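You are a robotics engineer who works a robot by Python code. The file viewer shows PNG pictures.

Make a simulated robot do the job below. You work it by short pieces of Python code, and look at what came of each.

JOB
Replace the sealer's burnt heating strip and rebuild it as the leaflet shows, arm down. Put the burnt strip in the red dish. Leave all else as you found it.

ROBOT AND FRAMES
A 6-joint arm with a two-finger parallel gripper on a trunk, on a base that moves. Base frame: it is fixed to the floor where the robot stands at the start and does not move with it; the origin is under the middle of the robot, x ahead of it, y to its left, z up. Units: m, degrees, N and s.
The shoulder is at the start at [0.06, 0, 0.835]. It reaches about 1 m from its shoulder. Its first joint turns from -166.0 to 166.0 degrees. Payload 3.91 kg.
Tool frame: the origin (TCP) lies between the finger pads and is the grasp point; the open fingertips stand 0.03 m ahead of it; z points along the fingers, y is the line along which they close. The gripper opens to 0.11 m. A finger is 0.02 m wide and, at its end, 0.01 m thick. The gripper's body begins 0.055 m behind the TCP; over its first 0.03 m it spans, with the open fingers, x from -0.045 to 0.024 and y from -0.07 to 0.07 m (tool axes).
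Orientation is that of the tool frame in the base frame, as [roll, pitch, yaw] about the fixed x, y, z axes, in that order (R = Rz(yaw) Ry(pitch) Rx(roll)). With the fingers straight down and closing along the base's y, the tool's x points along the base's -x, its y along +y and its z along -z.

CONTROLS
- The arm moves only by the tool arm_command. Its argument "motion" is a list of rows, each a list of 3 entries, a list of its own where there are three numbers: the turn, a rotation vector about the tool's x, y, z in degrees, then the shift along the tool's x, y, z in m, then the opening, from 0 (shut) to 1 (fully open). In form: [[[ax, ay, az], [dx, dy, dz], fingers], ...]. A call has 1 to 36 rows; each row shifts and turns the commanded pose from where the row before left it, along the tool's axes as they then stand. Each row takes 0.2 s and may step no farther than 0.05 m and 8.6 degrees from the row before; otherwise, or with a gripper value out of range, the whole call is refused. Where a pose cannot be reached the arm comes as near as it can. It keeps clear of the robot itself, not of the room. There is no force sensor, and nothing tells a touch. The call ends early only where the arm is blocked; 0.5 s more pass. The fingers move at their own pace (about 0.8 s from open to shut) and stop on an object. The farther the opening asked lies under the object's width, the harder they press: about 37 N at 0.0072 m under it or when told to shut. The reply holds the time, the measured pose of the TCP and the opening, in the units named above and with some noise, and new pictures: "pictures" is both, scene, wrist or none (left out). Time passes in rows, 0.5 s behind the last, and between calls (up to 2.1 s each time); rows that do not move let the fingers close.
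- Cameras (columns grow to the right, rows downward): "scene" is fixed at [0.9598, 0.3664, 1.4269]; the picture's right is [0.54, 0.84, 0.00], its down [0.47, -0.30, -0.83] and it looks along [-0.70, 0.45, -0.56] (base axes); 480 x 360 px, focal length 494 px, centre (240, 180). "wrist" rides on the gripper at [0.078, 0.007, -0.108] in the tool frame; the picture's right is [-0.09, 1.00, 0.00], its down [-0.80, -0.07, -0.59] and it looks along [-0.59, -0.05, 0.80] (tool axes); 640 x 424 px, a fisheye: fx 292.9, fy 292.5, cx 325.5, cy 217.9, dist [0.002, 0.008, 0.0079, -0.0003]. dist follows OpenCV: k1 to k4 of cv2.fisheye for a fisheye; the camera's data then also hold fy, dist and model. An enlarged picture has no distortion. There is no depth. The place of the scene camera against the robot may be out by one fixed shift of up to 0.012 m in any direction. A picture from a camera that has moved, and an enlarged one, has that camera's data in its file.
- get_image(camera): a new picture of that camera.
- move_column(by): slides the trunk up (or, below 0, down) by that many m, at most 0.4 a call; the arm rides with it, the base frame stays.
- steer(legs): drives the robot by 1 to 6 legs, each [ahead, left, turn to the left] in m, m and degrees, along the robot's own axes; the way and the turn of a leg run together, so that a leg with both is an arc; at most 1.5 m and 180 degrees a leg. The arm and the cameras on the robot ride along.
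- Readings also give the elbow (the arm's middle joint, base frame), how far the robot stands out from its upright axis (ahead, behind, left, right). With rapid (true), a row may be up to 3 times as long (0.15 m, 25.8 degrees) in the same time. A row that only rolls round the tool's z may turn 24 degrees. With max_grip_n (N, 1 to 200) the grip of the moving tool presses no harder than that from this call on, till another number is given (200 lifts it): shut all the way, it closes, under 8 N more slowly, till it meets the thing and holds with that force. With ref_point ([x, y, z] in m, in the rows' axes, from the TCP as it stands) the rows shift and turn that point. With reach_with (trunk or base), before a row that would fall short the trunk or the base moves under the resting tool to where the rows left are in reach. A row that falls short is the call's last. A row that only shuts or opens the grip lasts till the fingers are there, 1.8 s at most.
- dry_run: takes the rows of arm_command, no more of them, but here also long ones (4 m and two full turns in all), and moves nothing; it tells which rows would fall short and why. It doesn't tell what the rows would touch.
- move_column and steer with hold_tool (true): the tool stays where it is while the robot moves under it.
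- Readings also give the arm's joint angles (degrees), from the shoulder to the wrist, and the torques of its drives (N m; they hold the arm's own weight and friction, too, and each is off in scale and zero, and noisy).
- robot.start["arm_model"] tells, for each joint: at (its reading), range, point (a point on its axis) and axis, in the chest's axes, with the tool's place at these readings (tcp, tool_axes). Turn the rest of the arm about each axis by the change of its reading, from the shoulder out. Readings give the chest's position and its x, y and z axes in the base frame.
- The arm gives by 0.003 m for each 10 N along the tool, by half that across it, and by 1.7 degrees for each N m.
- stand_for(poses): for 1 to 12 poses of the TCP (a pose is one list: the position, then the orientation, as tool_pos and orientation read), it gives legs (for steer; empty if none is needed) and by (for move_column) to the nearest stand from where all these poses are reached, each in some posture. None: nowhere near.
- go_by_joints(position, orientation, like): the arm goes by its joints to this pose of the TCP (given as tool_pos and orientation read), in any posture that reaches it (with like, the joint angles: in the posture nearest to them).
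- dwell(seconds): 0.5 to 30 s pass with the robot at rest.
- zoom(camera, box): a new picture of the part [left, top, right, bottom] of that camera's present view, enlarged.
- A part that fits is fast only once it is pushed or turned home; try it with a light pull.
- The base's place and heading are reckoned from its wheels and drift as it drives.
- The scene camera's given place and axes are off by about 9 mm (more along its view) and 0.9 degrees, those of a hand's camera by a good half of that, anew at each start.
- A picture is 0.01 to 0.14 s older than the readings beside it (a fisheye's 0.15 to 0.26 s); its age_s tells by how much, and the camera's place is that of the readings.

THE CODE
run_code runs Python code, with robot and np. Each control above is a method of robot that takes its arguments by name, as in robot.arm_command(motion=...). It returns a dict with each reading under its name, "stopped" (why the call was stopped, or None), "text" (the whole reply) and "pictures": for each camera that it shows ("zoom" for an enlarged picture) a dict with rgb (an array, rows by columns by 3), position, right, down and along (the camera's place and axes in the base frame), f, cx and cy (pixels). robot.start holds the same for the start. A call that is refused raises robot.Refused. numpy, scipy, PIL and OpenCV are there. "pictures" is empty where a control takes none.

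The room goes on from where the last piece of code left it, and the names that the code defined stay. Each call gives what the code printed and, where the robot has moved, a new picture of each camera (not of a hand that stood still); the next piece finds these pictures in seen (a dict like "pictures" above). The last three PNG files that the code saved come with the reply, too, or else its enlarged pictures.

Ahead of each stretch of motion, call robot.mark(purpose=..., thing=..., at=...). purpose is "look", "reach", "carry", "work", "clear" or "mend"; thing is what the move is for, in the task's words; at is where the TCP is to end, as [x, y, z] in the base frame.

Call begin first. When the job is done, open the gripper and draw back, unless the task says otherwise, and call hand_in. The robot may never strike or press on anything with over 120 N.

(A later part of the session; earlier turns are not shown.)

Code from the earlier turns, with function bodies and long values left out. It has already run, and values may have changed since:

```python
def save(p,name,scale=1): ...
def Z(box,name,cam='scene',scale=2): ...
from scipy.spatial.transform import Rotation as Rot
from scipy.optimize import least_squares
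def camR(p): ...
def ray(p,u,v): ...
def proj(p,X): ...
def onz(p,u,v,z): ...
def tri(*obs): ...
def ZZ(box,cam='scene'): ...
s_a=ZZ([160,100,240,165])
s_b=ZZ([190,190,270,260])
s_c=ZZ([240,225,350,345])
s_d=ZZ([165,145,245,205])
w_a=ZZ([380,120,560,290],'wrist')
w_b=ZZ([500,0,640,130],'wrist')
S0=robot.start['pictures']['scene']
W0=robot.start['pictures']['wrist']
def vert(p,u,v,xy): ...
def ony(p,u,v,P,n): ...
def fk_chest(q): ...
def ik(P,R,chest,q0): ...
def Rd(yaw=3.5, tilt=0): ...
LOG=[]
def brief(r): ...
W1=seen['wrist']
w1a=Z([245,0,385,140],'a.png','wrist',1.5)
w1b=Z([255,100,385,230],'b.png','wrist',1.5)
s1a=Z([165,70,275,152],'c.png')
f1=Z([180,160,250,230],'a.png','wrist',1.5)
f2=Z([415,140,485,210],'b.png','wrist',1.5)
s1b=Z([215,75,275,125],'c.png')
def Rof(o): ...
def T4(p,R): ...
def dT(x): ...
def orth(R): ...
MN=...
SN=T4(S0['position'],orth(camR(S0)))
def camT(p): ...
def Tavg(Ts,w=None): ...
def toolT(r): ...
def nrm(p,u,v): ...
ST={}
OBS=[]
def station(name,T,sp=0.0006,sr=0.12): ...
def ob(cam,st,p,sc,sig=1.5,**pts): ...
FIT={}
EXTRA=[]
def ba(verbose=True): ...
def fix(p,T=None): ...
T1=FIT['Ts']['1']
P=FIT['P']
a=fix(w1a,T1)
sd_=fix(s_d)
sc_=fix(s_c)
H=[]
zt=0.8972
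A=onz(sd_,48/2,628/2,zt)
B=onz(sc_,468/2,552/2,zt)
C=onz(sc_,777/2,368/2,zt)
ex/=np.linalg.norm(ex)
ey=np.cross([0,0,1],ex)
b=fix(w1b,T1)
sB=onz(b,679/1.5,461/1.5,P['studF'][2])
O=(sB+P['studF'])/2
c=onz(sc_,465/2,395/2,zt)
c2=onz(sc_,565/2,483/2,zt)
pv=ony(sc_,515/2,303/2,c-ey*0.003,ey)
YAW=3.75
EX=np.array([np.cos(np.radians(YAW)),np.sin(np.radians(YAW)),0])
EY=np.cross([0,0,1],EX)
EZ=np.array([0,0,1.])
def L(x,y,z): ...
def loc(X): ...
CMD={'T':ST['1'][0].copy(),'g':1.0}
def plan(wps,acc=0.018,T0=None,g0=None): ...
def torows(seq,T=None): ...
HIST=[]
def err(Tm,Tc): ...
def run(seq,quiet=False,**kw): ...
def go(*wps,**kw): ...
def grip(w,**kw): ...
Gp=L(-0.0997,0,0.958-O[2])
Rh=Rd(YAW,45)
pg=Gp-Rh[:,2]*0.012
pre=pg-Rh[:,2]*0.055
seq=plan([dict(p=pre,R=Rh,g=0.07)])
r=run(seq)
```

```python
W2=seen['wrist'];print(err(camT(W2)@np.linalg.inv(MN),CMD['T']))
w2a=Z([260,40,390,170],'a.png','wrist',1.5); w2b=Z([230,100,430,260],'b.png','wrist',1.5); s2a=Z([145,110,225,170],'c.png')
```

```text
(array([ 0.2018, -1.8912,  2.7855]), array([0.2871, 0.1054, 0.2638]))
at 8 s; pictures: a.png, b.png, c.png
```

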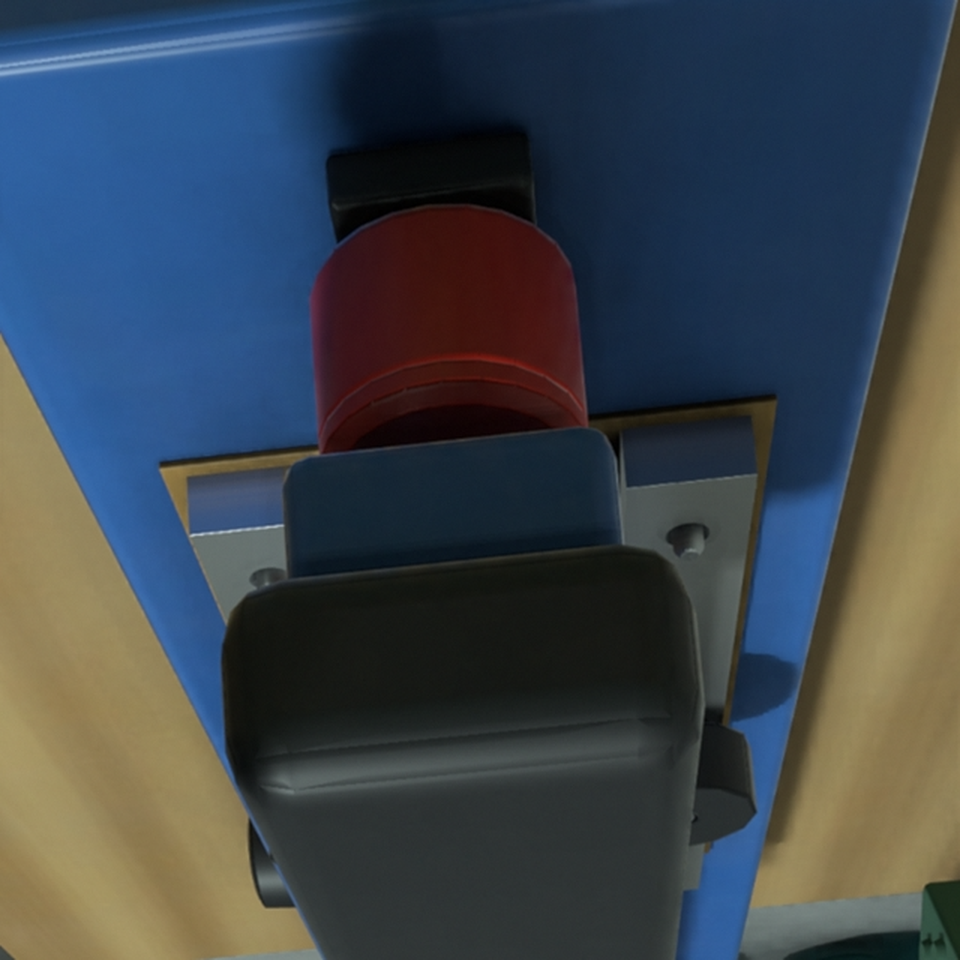

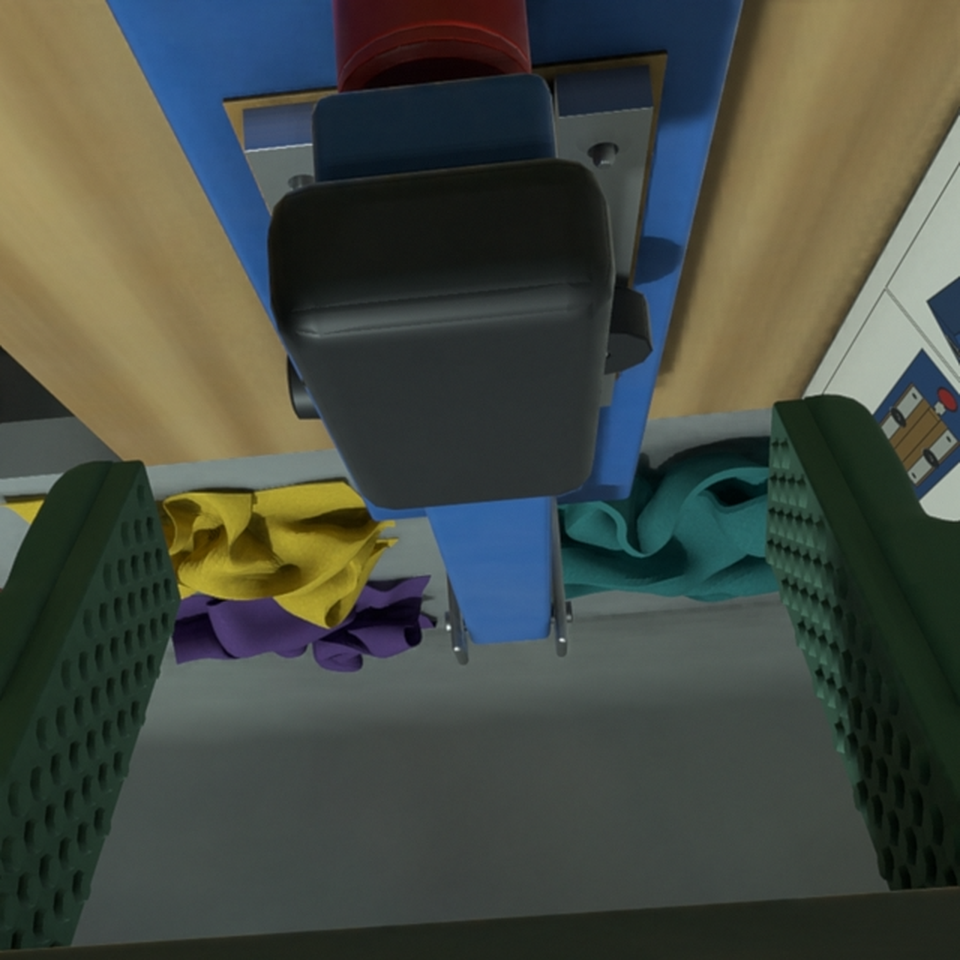

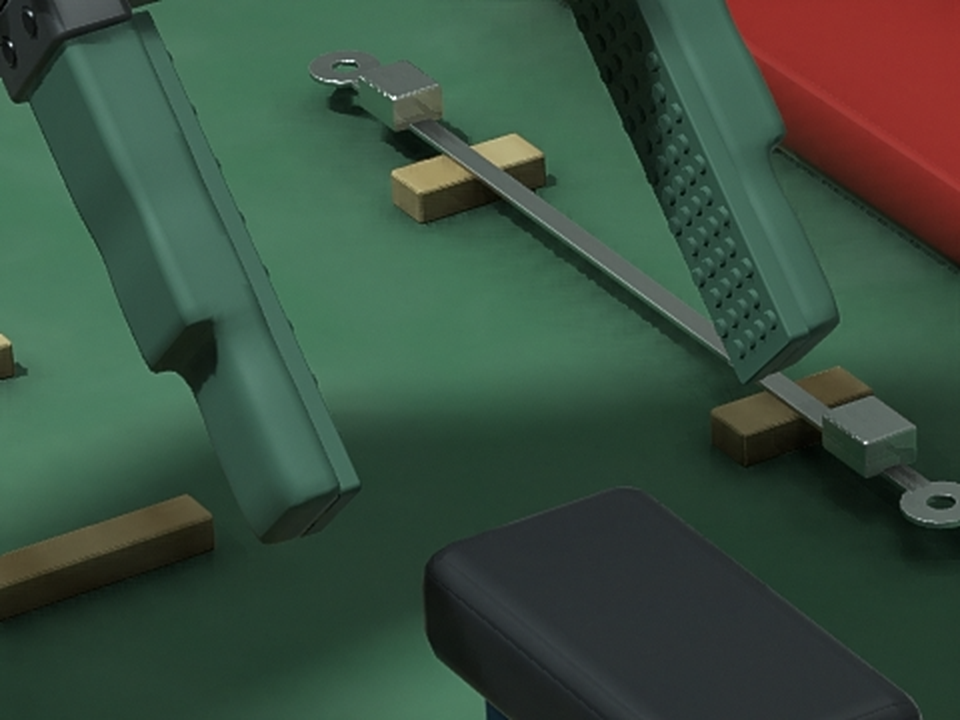

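```python
def ba(verbose=True,show=None):
    sts=list(ST); cnt={}
    for o in OBS:
        if o[2][0]!='T': cnt.setdefault(o[2],set()).add((o[0],o[1] if o[0]=='w' else None))
    pts=[k for k in cnt if len(cnt[k])>1]
    obs=[o for o in OBS if o[2][0]=='T' or o[2] in pts]
    def pose(o,M,S,Ts): return S if o[0]=='s' else Ts[o[1]]@M
    T0={s:ST[s][0] for s in sts}
    P0=[]
    for k in pts:
        A=np.zeros((3,3));b=np.zeros(3)
        for o in obs:
            if o[2]==k:
                C=pose(o,FIT.get('M',MN),FIT.get('S',SN),T0);d=C[:3,:3]@o[3];Mx=np.eye(3)-np.outer(d,d);A+=Mx;b+=Mx@C[:3,3]
        P0.append(np.linalg.solve(A,b))
    n0=15;n=n0+6*len(sts)
    def un(x):
        return MN@dT(x[:6]),SN@dT(x[6:12]),{s:ST[s][0]@dT(x[n0+6*i:n0+6+6*i]) for i,s in enumerate(sts)},dict(zip(pts,x[n:].reshape(-1,3)))
    def f(x,detail=False):
        M,S,Ts,P=un(x);res=[];Cs={s:Ts[s]@M for s in sts}
        for o in obs:
            k=o[2]
            if k[0]=='T':
                w=float(k[3:] or 110.1)/2000+x[14]
                X=(Ts[o[1]]@np.array([(1 if k[2]=='p' else -1)*(0.01+x[12]),(1 if k[1]=='p' else -1)*w,0.03+x[13],1]))[:3]
            else: X=P[k]
            C=S if o[0]=='s' else Cs[o[1]];c=(X-C[:3,3])@C[:3,:3];c/=np.sqrt(c@c)
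            res.append((c-o[3])/o[4])
        if detail: return res
        res+= [x[:3]/np.array([.004,.004,.007]),x[3:6]/np.radians(.5),x[6:9]/np.array([.01,.01,.02]),x[9:12]/np.radians(.8),[x[12]/.001,x[13]/.0007,x[14]/.001]]
        res+=[x[n0+6*i:n0+6+6*i]/ST[s][1] for i,s in enumerate(sts)]
        for e in EXTRA: res.append(np.atleast_1d(e(P,Ts)))
        return np.concatenate(res)
    x0=np.r_[np.zeros(n),np.ravel(P0)]
    if 'x' in FIT: x0[:12]=FIT['x'][:12]
    s=least_squares(f,x0,x_scale=1e-3,loss='soft_l1',f_scale=2,max_nfev=30)
    M,S,Ts,P=un(s.x);cov=np.linalg.inv(s.jac.T@s.jac);sd=np.sqrt(np.diag(cov))
    FIT.update(M=M,S=S,Ts=Ts,P=P,x=s.x)
    if verbose:
        print('cost',round(s.cost,1),'mount',s.x[:3]*1e3,np.degrees(s.x[3:6]),'sd',(sd[:3]*1e3).round(1),np.degrees(sd[3:6]).round(2));print('scene',s.x[6:9]*1e3,np.degrees(s.x[9:12]),'finger',s.x[12:15]*1e3)
        for i,k in enumerate(pts):
            if show is None or k in show: print(' ',k,P[k],(sd[n+3*i:n+3*i+3]*1e3).round(1),'loc',(loc(P[k])*1e3).round(1))
        print('bad',[(o[0],o[1],o[2],round(float(np.linalg.norm(e)),1)) for o,e in zip(obs,f(s.x,True)) if np.linalg.norm(e)>2.5])
        print('stations',{k:((s.x[n0+6*i:n0+3+6*i]*1e3).round(1).tolist(),np.degrees(s.x[n0+3+6*i:n0+6+6*i]).round(2).tolist()) for i,k in enumerate(sts)})
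def here(p=None):
    Ts=[toolT(CMD['r'])]
    if p is not None: Ts.append(camT(p)@np.linalg.inv(MN))
    return Tavg(Ts)
station('2',here(W2))
ob('w','2',w2a,1.5,2,covFL=(161,464),covBL=(776,397),barFLo=(189,533),barBLo=(757,473),pinBL=(689,551))
ob('w','1',w1a,1.5,covBL=(711,620),barBLo=(699,642))
ob('w','2',w2b,1.5,3,**{'Tmp70.1':(142,461),'Tmm70.1':(180,597),'Tpp70.1':(774,403),'Tpm70.1':(766,555)})
ob('s','2',s2a,2,3,**{'Tmm70.1':(361,487),'Tpp70.1':(745,385),'Tpm70.1':(792,337)})
EXTRA.append(lambda P,Ts: np.array([P['covFL'][2]-P['covFR'][2],P['covFL'][2]-P['covBL'][2],P['barFLo'][2]-P['barFRo'][2],P['barFLo'][2]-P['barBLo'][2]])/0.0003)
ba()
```

```text
cost 9.0 mount [ 1.4609 -0.8343  7.7861] [-0.1773 -0.5528  0.4362] sd [0.7 0.8 1.2] [0.22 0.24 0.1 ]
scene [ 7.6733  7.3278 14.7768] [ 0.0725  0.0603 -0.2606] finger [-0.2387 -0.3125  0.9487]
  studF [0.4134 0.688  0.9196] [0.9 0.7 0.9] loc [  0.3 -27.7  22.4]
  pinFL [0.3529 0.6843 0.9068] [0.8 0.8 1. ] loc [-60.3 -27.4   9.6]
  pinFR [0.4732 0.6915 0.907 ] [1.2 0.9 1. ] loc [ 60.2 -28.1   9.8]
  barFLo [0.3422 0.6753 0.9049] [0.7 0.7 1. ] loc [-71.6 -35.7   7.7]
  barFRo [0.4858 0.6846 0.9049] [1.3 0.9 1. ] loc [ 72.3 -35.8   7.7]
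  covFL [0.3405 0.6724 0.8968] [0.7 0.7 1. ] loc [-73.5 -38.4  -0.4]
  covFR [0.4881 0.6817 0.8968] [1.3 0.9 1. ] loc [ 74.5 -38.9  -0.4]
  ringR [0.1421 0.8536 0.8582] [2.1 1.9 2.1] loc [-259.5  155.3  -39. ]
  blkR [0.0859 0.8642 0.8567] [2.6 2.2 2.4] loc [-314.9  169.5  -40.5]
  blkL [-0.0344  0.8565  0.8568] [4.2 3.  3.3] loc [-435.5  169.8  -40.4]
  pinBL [0.3498 0.7377 0.9077] [0.8 0.7 1. ] loc [-59.9  26.1  10.5]
  covBL [0.3355 0.7476 0.8968] [0.8 0.7 1. ] loc [-73.5  36.9  -0.4]
  barBLo [0.3377 0.7449 0.905 ] [0.8 0.7 1. ] loc [-71.5  34.    7.8]
bad []
stations {'0': ([-1.3, 0.3, -0.1], [0.01, -0.02, -0.0]), '1': ([-0.1, -0.4, -0.1], [0.06, 0.01, 0.03]), '2': ([0.2, 0.3, -0.0], [-0.05, -0.0, 0.0])}
at 8 s; pictures: none, as the robot has not moved
```

```python
def sync(T,k=1.0):
    CMD['T']=Tavg([CMD['T'],T],[1-k+1e-9,k])
sync(FIT['Ts']['2'])
P=FIT['P'];O=(P['covBL']+P['covFR'])/2;O[2]=0.8960;print(O)
PIV=L(0.1825,0,0.9403-O[2]);Gp=L(-0.100,0,0.9572-O[2])
def handle(a): return PIV+Rot.from_rotvec(EY*np.radians(a)).apply(Gp-PIV)
def hp(a): return handle(a)-Rh[:,2]*0.012
robot.mark(purpose='reach',thing="sealer's arm",at=hp(0).tolist())
go(dict(p=hp(0),R=Rh,v=0.03))
grip(0,max_grip_n=12)
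robot.mark(purpose='work',thing="sealer's arm",at=hp(80).tolist())
seq=[(T4(hp(a),Rh),0) for a in [1,3,6,10,15,21,27,33,39,45,51,57,63,68,73,77,80]]
r=run(seq)
```

```text
[0.4118 0.7146 0.896 ]
t 9.2 rows 3 pos [0.3037, 0.7054, 0.9639] w 0.0701 err mm [ 0.2 -2.1 -1.8] deg [ 0.07  0.   -0.28] tq [-0.58, -24.75, -2.68, -7.39, -1.18, 0.43, 0.2]
t 11.8 rows 1 pos [0.3041, 0.7075, 0.9651] w 0.04 err mm [ 0.6 -0.  -0.6] deg [-0.07 -0.   -0.02] tq [-0.8, -23.86, -2.51, -5.11, 0.18, 1.0, 0.19]
t 15.9 rows 17 pos [0.5546, 0.723, 1.2295] w 0.0159 err mm [ 1.5 -0.9 -0.4] deg [-0.3   0.18  0.07] tq [-1.41, -26.3, -2.71, -11.6, -1.92, -0.18, 0.11]
at 16 s; pictures: scene, wrist
```

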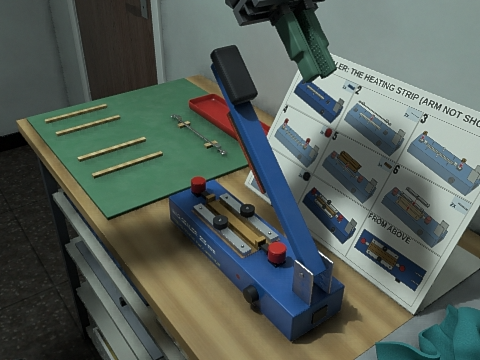

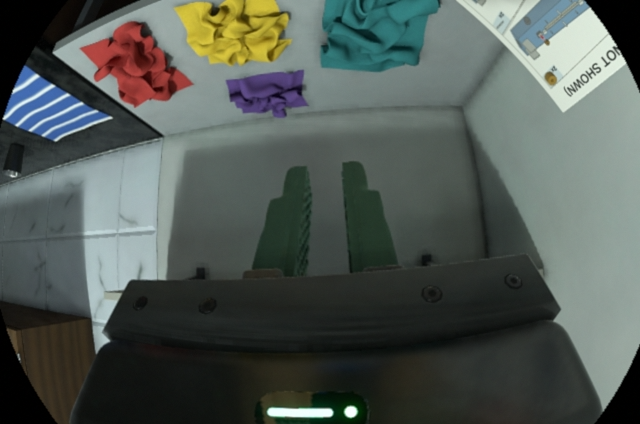

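```python
s3a=Z([180,35,300,125],'a.png'); s3b=Z([190,190,270,260],'b.png'); s3c=Z([240,225,350,345],'c.png')
Sx=fix(s3a)
for a in [45,50,55,60]: print(a,proj(Sx,handle(a)-EY*0.02)*2)
```

```text
45 [[318.2919 365.7543]]
50 [[382.1258 313.2342]]
55 [[455.0414 269.9576]]
60 [[537.3462 237.2832]]
at 16 s; pictures: a.png, b.png, c.png
```

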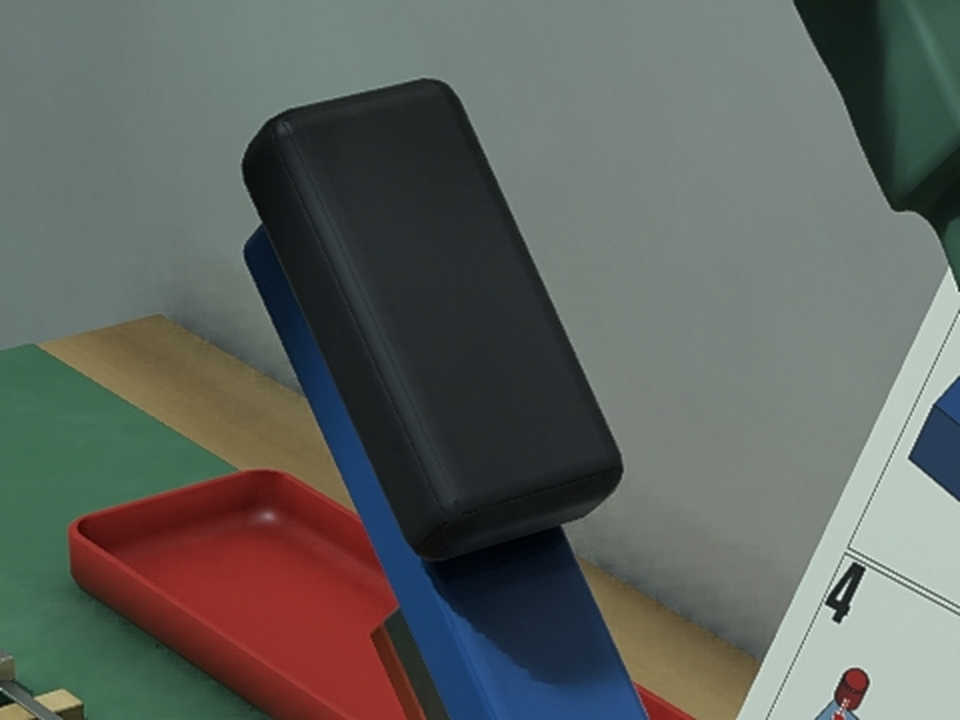

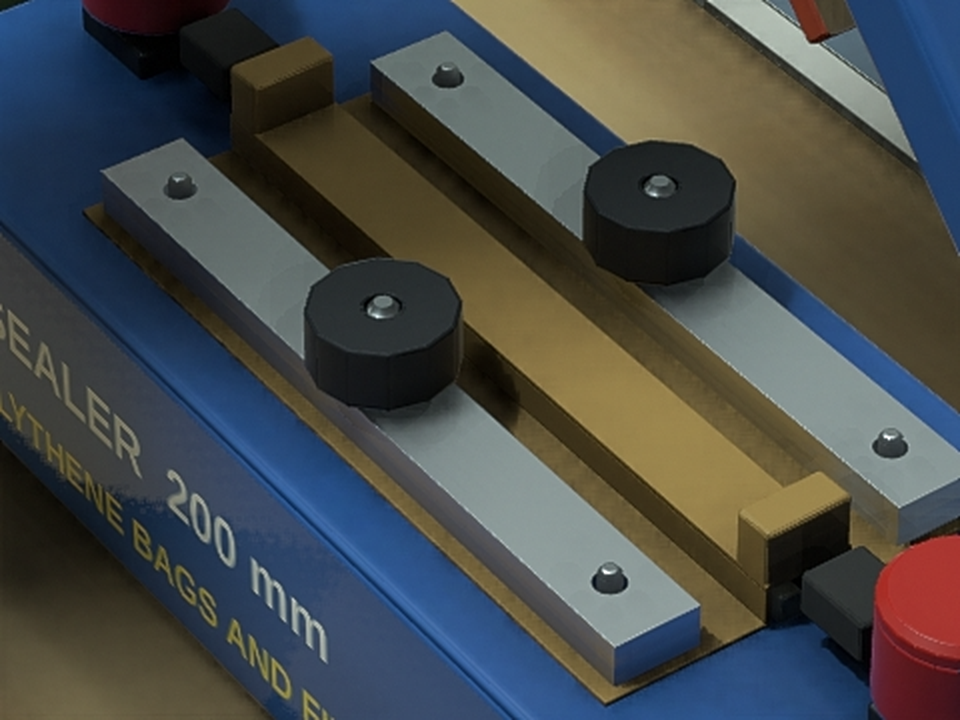

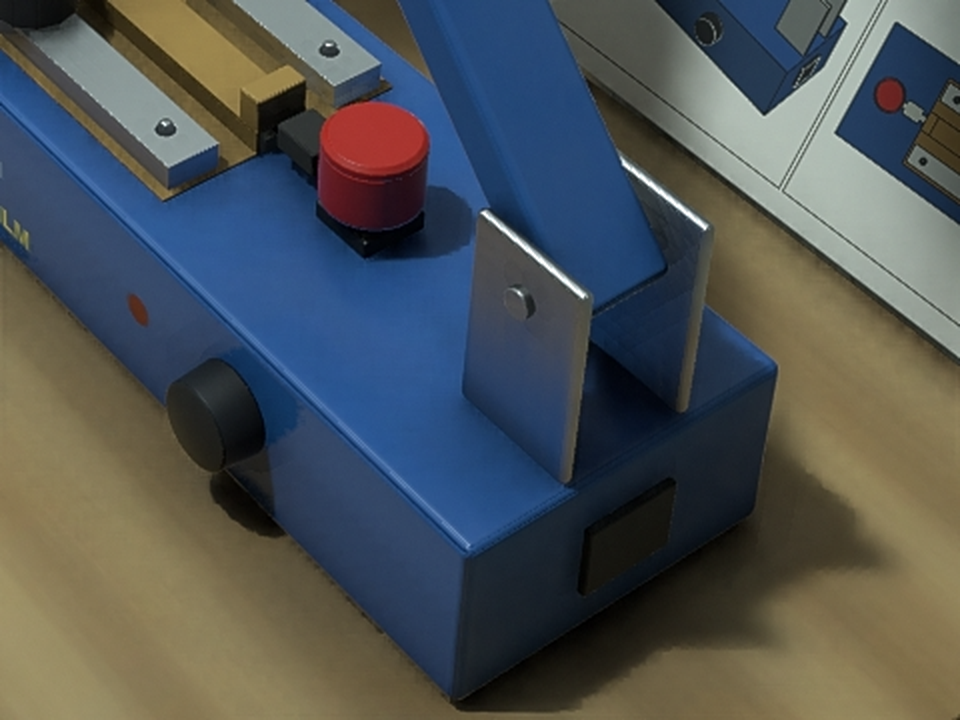

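```python
def hcorner(a,dx,dy,dz): return PIV+Rot.from_rotvec(EY*np.radians(a)).apply(Gp-PIV+EX*dx+EY*dy+EZ*dz)
for a in [46,47,48,49]: print(a,proj(Sx,[hcorner(a,-.0365,-.0175,.009),hcorner(a,.0365,-.0175,.009)]).ravel()*2)
ch=np.array(CMD['r']['chest position']);q=CMD['r']['joint angles']
for a,t in [(47,88),(47,80),(75,60),(95,40),(105,30),(105,22),(112,23)]:
    R=Rd(YAW,t);qq,e=ik(handle(a)-R[:,2]*.01,R,ch,q);print(a,t,qq.round(0),round(e,2))
s3d=Z([200,0,360,120],'a.png')
```

```text
46 [275.9056 132.6427 452.6825 524.8276]
47 [289.9024 119.3057 464.8022 517.2947]
48 [304.3219 106.3232 477.2227 510.1064]
49 [319.1689  93.7075 489.9451 503.2709]
47 88 [-90.  42.   0.  92. -91.  86. 134.] 0.0
47 80 [-91.  40.   0.  90. -84.  81. 129.] 0.0
75 60 [-77.  35.   0.  74. -65.  67.  99.] 0.0
95 40 [-66.  43.   0.  49. -37.  72.  69.] 0.0
105 30 [-61.  50.   0.  31. -25.  82.  57.] 0.0
105 22 [-59.  54.   0.  21. -18.  92.  53.] 0.0
112 23 [-57.  59.   0.  15. -18.  92.  50.] 0.0
at 16 s; pictures: a.png
```

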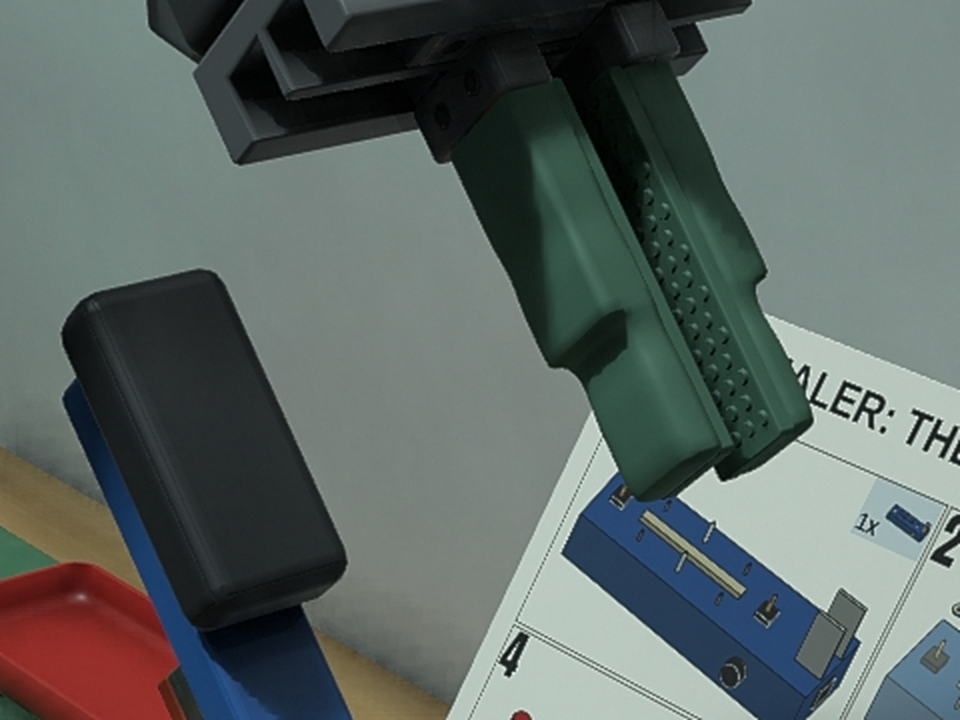

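```python
def armpts(a):
    pts=[hcorner(a,dx,dy,dz) for dx in np.linspace(-.04,.04,9) for dy in(-.02,0,.02) for dz in(-.009,.009)]
    pts+=[hcorner(a,dx,dy,dz) for dx in np.linspace(-.03,.28,32) for dy in(-.015,.015) for dz in(-.023,-.009)]
    pts+=[hcorner(a,dx,0,-.047) for dx in np.linspace(.035,.165,14)]
    return np.array(pts)
def boxd(Q,lo_,hi_): return np.linalg.norm(np.maximum(np.maximum(np.array(lo_)-Q,Q-np.array(hi_)),0),axis=1).min()
def clear(seq,pts):
    out=[]
    for T,g in seq:
        Q=(pts-T[:3,3])@T[:3,:3]
        out.append(min(boxd(Q,[-.045,-.07,-.085],[.024,.07,-.055]),boxd(Q,[-.05,-.05,-.25],[.05,.05,-.085]),boxd(Q,[.03,-.03,-.15],[.105,.04,-.085])))
    return np.array(out).round(3)
a0=46.5
def hT(a):
    R=Rd(YAW,86-(a-a0));return T4(handle(a)-R[:,2]*0.010,R)
Tg=hT(a0);cur=CMD['T'][:3,3]
seq=plan([dict(p=cur+[-.11,-.007,.02],R=Rd(YAW,50),g=0.07,r=.05),dict(p=Tg[:3,3]+[-.012,0,.045],R=Rd(YAW,80)),dict(p=Tg[:3,3],R=Tg[:3,:3],v=.025)])
c=clear(seq,armpts(a0));print(c);assert c.min()>0.012
robot.mark(purpose='mend',thing="sealer's arm",at=Tg[:3,3].tolist())
run(seq)
r=grip(0,max_grip_n=30)
```

```text
[0.027 0.035 0.061 0.055 0.049 0.043 0.04  0.032 0.027]
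t 18.7 rows 9 pos [0.4027, 0.7138, 1.1564] w 0.0697 err mm [ 0.6 -0.2 -1.1] deg [-0.33 -0.24 -0.24] tq [-0.99, -24.78, -2.64, -8.24, -0.96, 0.62, 0.2]
t 20.0 rows 1 pos [0.4027, 0.7143, 1.1566] w 0.04 err mm [ 0.6  0.3 -0.9] deg [-0.17  0.09  0.06] tq [-1.39, -25.91, -2.66, -8.42, -1.4, 1.02, 0.14]
at 20 s; pictures: scene, wrist
```

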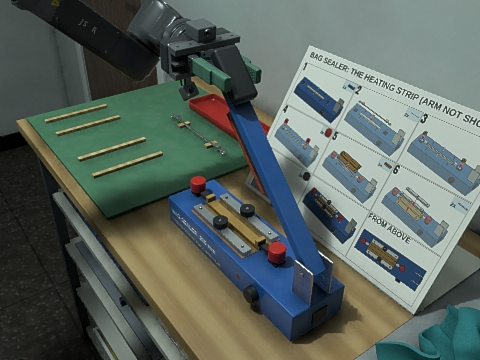

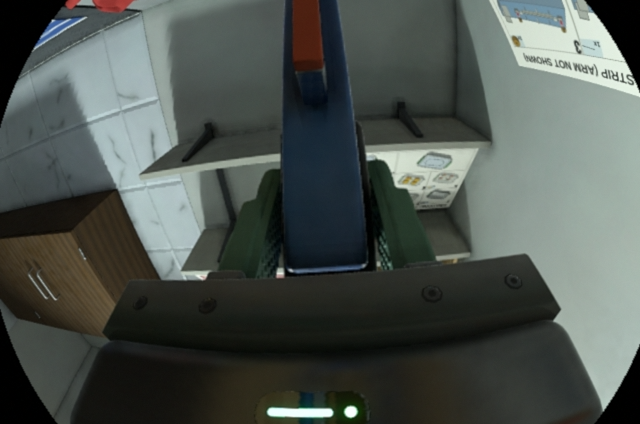

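```python
robot.mark(purpose='work',thing="sealer's arm",at=hT(92)[:3,3].tolist())
r=run([(hT(a),0) for a in [47.5,49.5,53,57,61,65,69,73,77,81,85,88.5,91,92]])
s4=Z([300,0,480,135],'a.png'); s4c=Z([240,225,350,345],'b.png')
print(proj(fix(s4),[hcorner(92,-.0365,-.0175,.009),hcorner(92,.0365,-.0175,.009)]).ravel()*2)
```

```text
t 23.2 rows 14 pos [0.6128, 0.7272, 1.2312] w 0.04 err mm [-1.3 -0.7  1.6] deg [0.04 0.5  0.11] tq [3.99, -26.41, -2.68, -10.51, -2.66, 0.19, 0.35]
[292.6133 261.0022 231.9654 630.138 ]
at 23 s; pictures: scene, wrist, a.png, b.png
```

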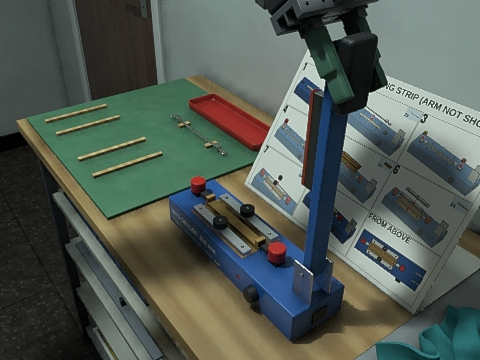

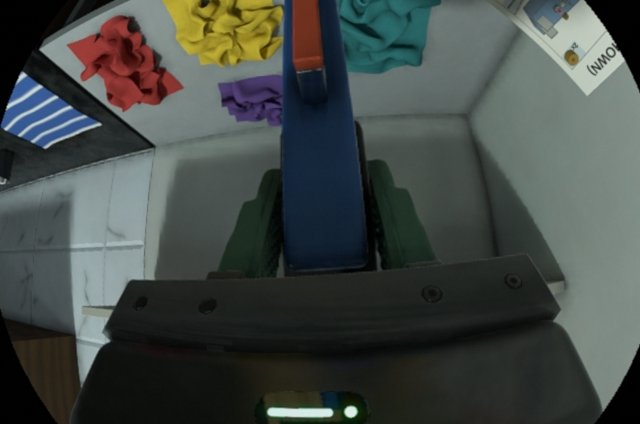

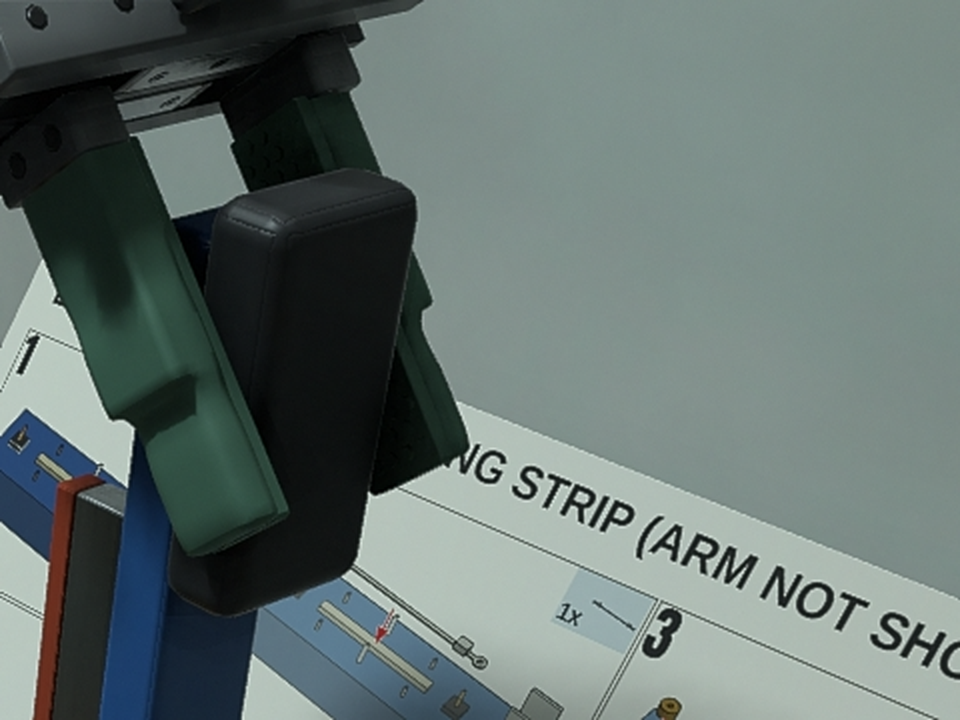

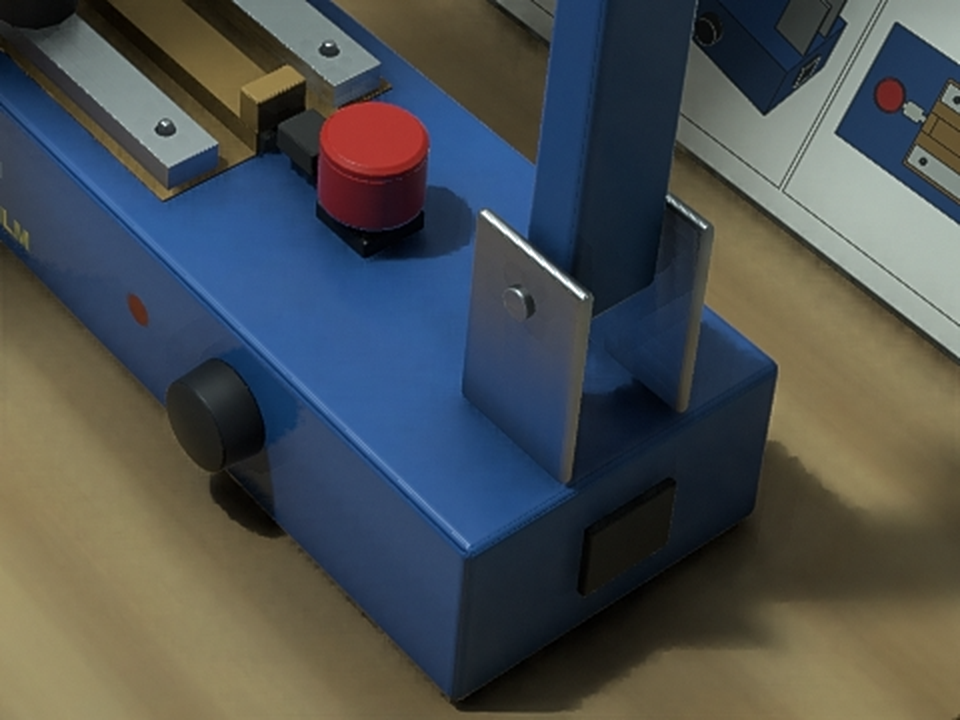

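```python
robot.mark(purpose='work',thing="sealer's arm",at=hT(104)[:3,3].tolist())
aN=92
for a in [95,98,101,104]:
    r=run([(hT(aN+(a-aN)*f),0) for f in (.5,1)]);aN=a
    if r['joint torques'][0]>7: print('rising force at',a);break
s4c=Z([240,225,350,345],'b.png')
```

```text
t 23.9 rows 2 pos [0.6292, 0.7289, 1.2301] w 0.04 err mm [-0.   0.   1.9] deg [-0.13  0.69 -0.01] tq [2.51, -27.56, -2.43, -9.58, -2.25, 0.45, 0.26]
t 24.7 rows 2 pos [0.6426, 0.7297, 1.2272] w 0.04 err mm [-1.6 -0.2  1.3] deg [0.05 0.5  0.11] tq [3.77, -27.32, -2.77, -10.54, -2.57, 0.56, 0.22]
t 25.5 rows 2 pos [0.661, 0.7314, 1.2237] w 0.04 err mm [2.  0.6 0.8] deg [0.22 0.62 0.11] tq [3.24, -28.41, -2.44, -10.41, -2.15, 0.34, 0.22]
t 26.4 rows 2 pos [0.6738, 0.7315, 1.2209] w 0.04 err mm [ 0.1 -0.3  1.8] deg [ 0.06  0.4  -0.1 ] tq [3.83, -29.38, -2.47, -9.35, -2.55, 0.33, 0.22]
at 26 s; pictures: scene, wrist, b.png
```

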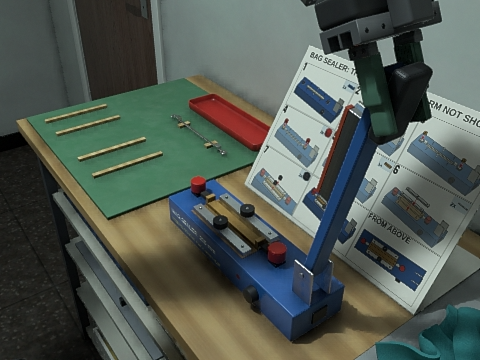

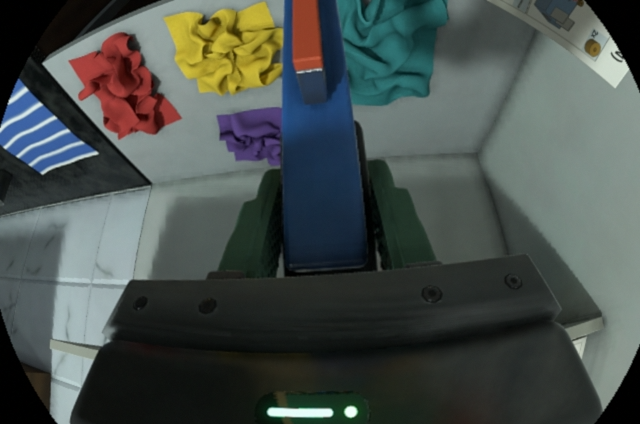

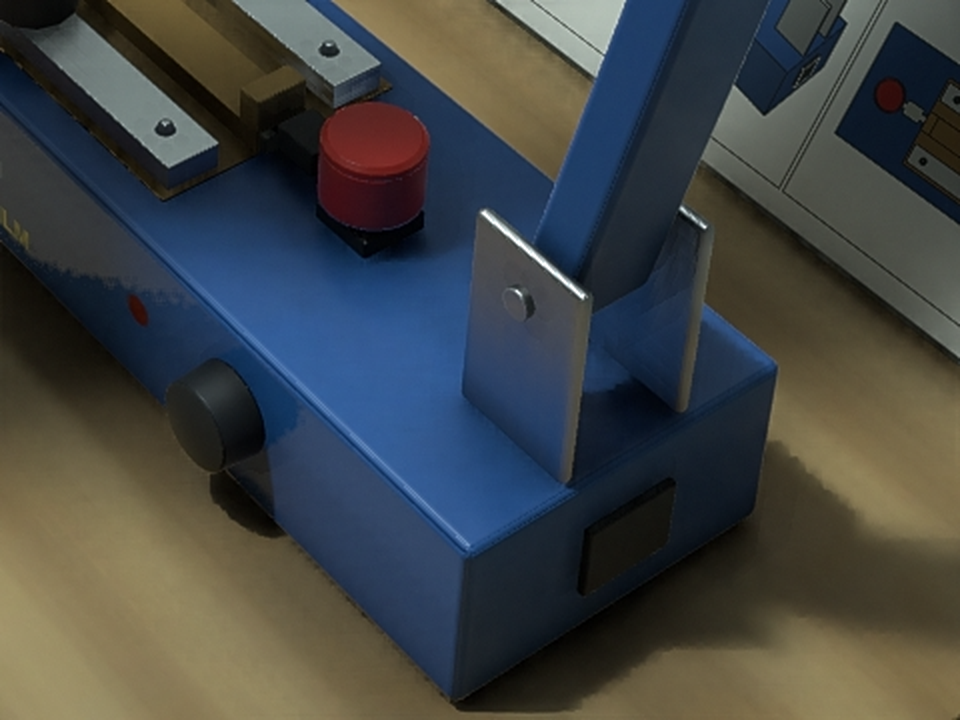

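```python
AOPEN=104;THANDLE=CMD['T'].copy()
s5=Z([330,30,450,150],'c.png')
RD=Rd(YAW,0)
P=FIT['P'];kF=P['studF'].copy()
cur=CMD['T'][:3,3].copy()
robot.mark(purpose='clear',thing="sealer's arm",at=(cur+[-.07,-.005,.01]).tolist())
grip(0.062)
seq=plan([dict(p=cur-EX*0.08+EZ*0.005,R=Rd(YAW,24),r=.04),dict(p=[kF[0]+.02,kF[1],1.04],R=RD,g=0.038,r=.04),dict(p=[kF[0],kF[1],0.975],R=RD,v=.035)])
print(clear(seq,armpts(104)))
robot.mark(purpose='reach',thing="front black knob",at=[kF[0],kF[1],0.938])
r=run(seq)
```

```text
t 28.0 rows 1 pos [0.6741, 0.7299, 1.2169] w 0.0619 err mm [ 0.4 -1.9 -2.2] deg [-0.18 -0.01  0.15] tq [-0.98, -32.47, -2.1, -11.88, -1.67, -0.39, 0.2]
[0.037 0.054 0.071 0.07  0.08  0.096 0.112 0.124 0.128 0.132]
t 31.2 rows 10 pos [0.4131, 0.6875, 0.9747] w 0.0381 err mm [-0.3 -0.5 -0.3] deg [-0.29 -0.22 -0.25] tq [-0.83, -25.6, -2.48, -9.35, -1.03, 0.06, 0.12]
at 31 s; pictures: scene, wrist, c.png
```

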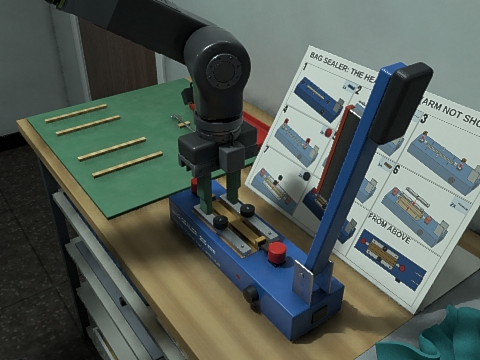

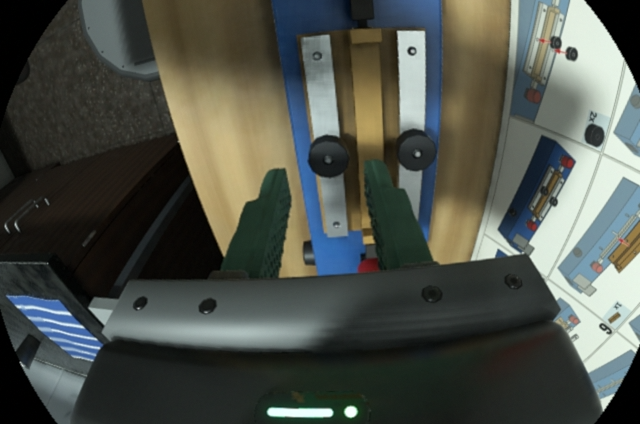

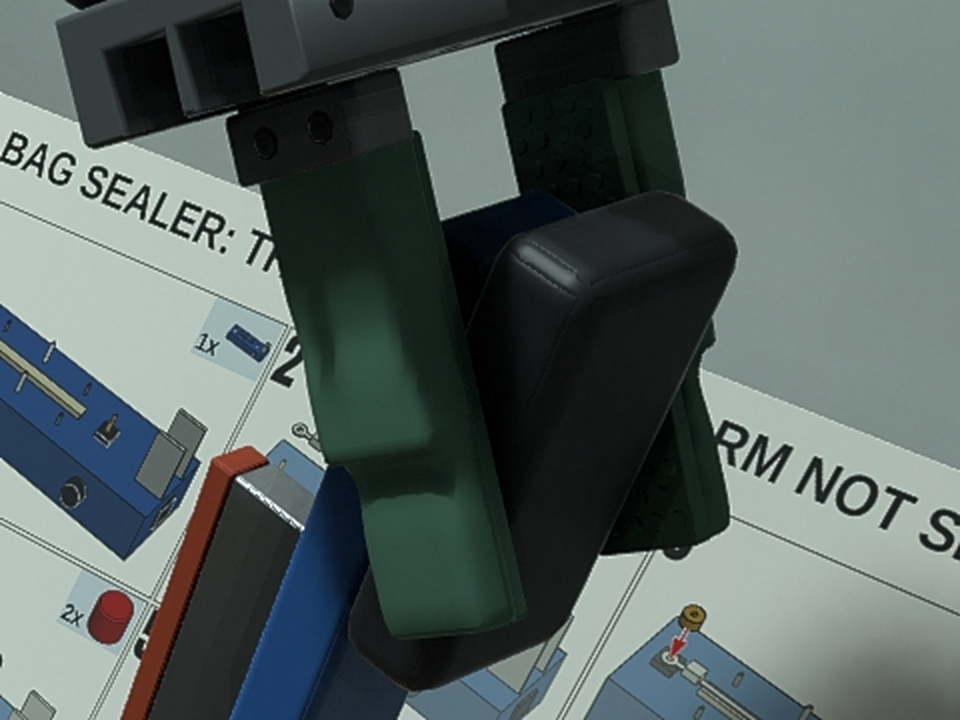

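```python
W3=seen['wrist'];print(err(camT(W3)@np.linalg.inv(MN),CMD['T']))
w3a=Z([285,0,445,130],'a.png','wrist',1.5); w3b=Z([275,115,445,255],'b.png','wrist',1.5); s6=Z([185,185,275,255],'c.png')
```

```text
(array([-0.4588, -1.3951, -1.0349]), array([-0.2439, -0.3329, -0.3396]))
at 31 s; pictures: a.png, b.png, c.png
```

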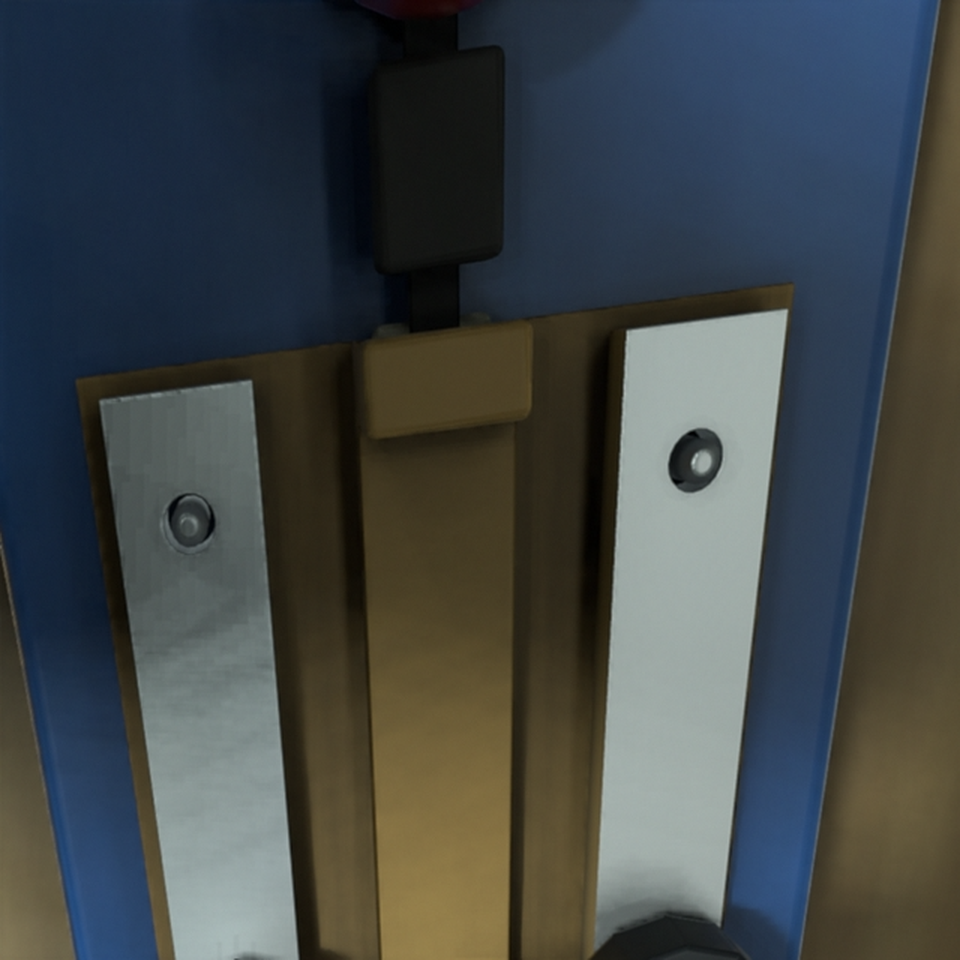

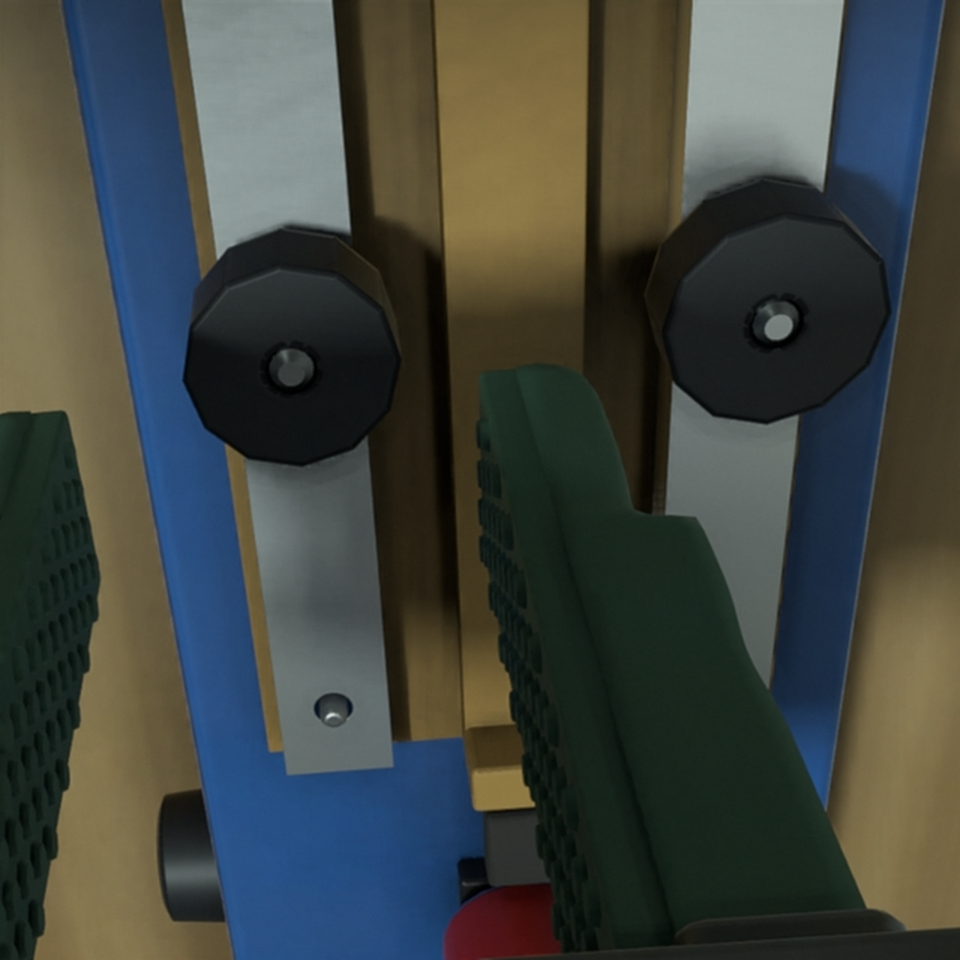

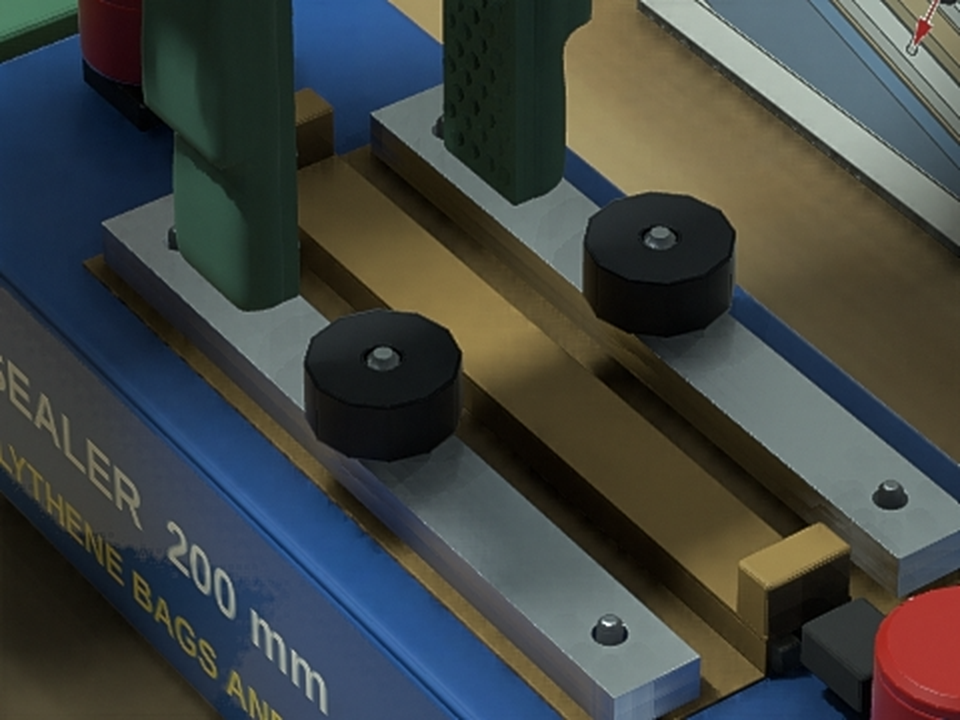

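```python
station('3',here(W3))
ob('w','3',w3a,1.5,covFL=(77,380),covBL=(794,283),barFLo=(101,401),barFLi=(252,381),barBLi=(627,331),barBLo=(787,310),pinFL=(188,524),pinBL=(701,462))
ob('w','3',w3b,1.5,studF=(291,373),studB=(778,327),pinFR=(335,718),barFRo=(287,774),barFRi=(393,767),covFR=(269,752))
ob('w','3',w3b,1.5,3,**{'Tmp38.1':(66,411),'Tmm38.1':(101,582),'Tpp38.1':(481,373)})
ob('s',None,s3b,2,studB=(659,182),pinBL=(448,68),pinBR=(891,436),barBLi=(370,63),barBLo=(446,31))
ob('s','3',s6,2,3,**{'Tmm38.1':(299,292),'Tpp38.1':(445,148),'Tpm38.1':(515,205)})
ba()
T3=FIT['Ts']['3'];P=FIT['P'];print(err(T3,CMD['T']))
sb=fix(s3b);wa=fix(w3a,T3);wb=fix(w3b,T3)
print('knob top centre',tri((sb,384/2,305/2),(wb,292/1.5,365/1.5)))
print('knob vertices',[loc(onz(wb,u/1.5,v/1.5,0.918))*1e3 for u,v in [(184,370),(400,360),(284,268),(301,465)]])
print('ridge top',loc(ony(sb,257/2,134/2,L(0,-.008,0),EY))*1e3, [loc(onz(wa,u/1.5,v/1.5,.906))*1e3 for u,v in [(368,700),(512,700)]])
print('tab',tri((sb,333/2,57/2),(wa,531/1.5,417/1.5)),tri((sb,257/2,90/2),(wa,371/1.5,437/1.5)))
```

```text
cost 15.4 mount [ 1.3576 -0.7836  8.0168] [-0.167  -0.5214  0.4303] sd [0.6 0.6 0.9] [0.18 0.19 0.1 ]
scene [ 7.5638  7.9009 11.9404] [ 0.0988  0.0882 -0.4296] finger [-0.2672 -0.4577  0.8436]
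  studF [0.4139 0.688  0.9192] [0.5 0.5 0.8] loc [  0.4 -26.7  23.2]
  pinFL [0.3537 0.6839 0.9067] [0.5 0.5 0.9] loc [-60.  -26.8  10.7]
  pinFR [0.4738 0.6919 0.9066] [0.7 0.6 0.8] loc [ 60.4 -26.8  10.6]
  barFLo [0.3426 0.6753 0.9044] [0.5 0.5 0.8] loc [-71.6 -34.7   8.4]
  barFRo [0.4863 0.6848 0.9044] [0.8 0.6 0.8] loc [ 72.4 -34.6   8.4]
  barFRi [0.4853 0.7005 0.9046] [0.8 0.6 0.9] loc [ 72.4 -18.9   8.6]
  barFLi [0.3416 0.6911 0.9044] [0.5 0.5 0.9] loc [-71.6 -18.9   8.4]
  covFL [0.3409 0.6723 0.8963] [0.5 0.5 0.8] loc [-73.5 -37.6   0.3]
  covFR [0.4887 0.6819 0.8963] [0.8 0.6 0.8] loc [ 74.6 -37.7   0.3]
  ringR [0.1425 0.8536 0.8584] [1.7 1.5 1.8] loc [-259.6  156.3  -37.6]
  blkR [0.0863 0.864  0.8569] [2.2 1.7 2.1] loc [-315.   170.3  -39.1]
  blkL [-0.0339  0.856   0.8571] [3.5 2.4 2.9] loc [-435.5  170.2  -38.9]
  pinBL [0.3504 0.7377 0.9069] [0.5 0.5 0.8] loc [-59.8  27.1  10.9]
  studB [0.4103 0.7418 0.9191] [0.5 0.5 0.8] loc [ 0.3 27.2 23.1]
  pinBR [0.4703 0.7458 0.9064] [0.7 0.6 0.9] loc [60.4 27.3 10.4]
  covBL [0.3358 0.7477 0.8963] [0.6 0.5 0.8] loc [-73.7  37.9   0.3]
  barBLo [0.338  0.7448 0.9045] [0.5 0.5 0.8] loc [-71.6  35.    8.5]
  barBLi [0.339  0.7291 0.9042] [0.5 0.5 0.9] loc [-71.7  19.2   8.2]
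bad []
stations {'0': ([-1.5, -0.0, -0.1], [-0.0, -0.02, 0.03]), '1': ([-0.2, -0.4, -0.1], [0.04, -0.0, -0.03]), '2': ([0.4, 0.3, 0.2], [-0.05, 0.02, -0.0]), '3': ([0.2, 0.1, -0.2], [0.02, -0.02, 0.07])}
(array([-0.5603, -0.8565, -0.4231]), array([-0.2807, -0.2942, -0.3685]))
knob top centre (array([0.4134, 0.6881, 0.9181]), [0.0001, 0.0001])
knob vertices [array([ -0.7435, -38.9465,  22.    ]), array([  0.5396, -14.4588,  22.    ]), array([-11.5973, -26.3911,  22.    ]), array([ 12.8121, -26.8909,  22.    ])]
ridge top [-65.8869  -8.       8.0341] [array([-40.4691,  -8.5085,  10.    ]), array([-38.7329,   7.9787,  10.    ])]
tab (array([0.3454, 0.7183, 0.9133]), [0.0002, 0.0002]) (array([0.3464, 0.7028, 0.913 ]), [0.0, 0.0])
at 31 s; pictures: none, as the robot has not moved
```

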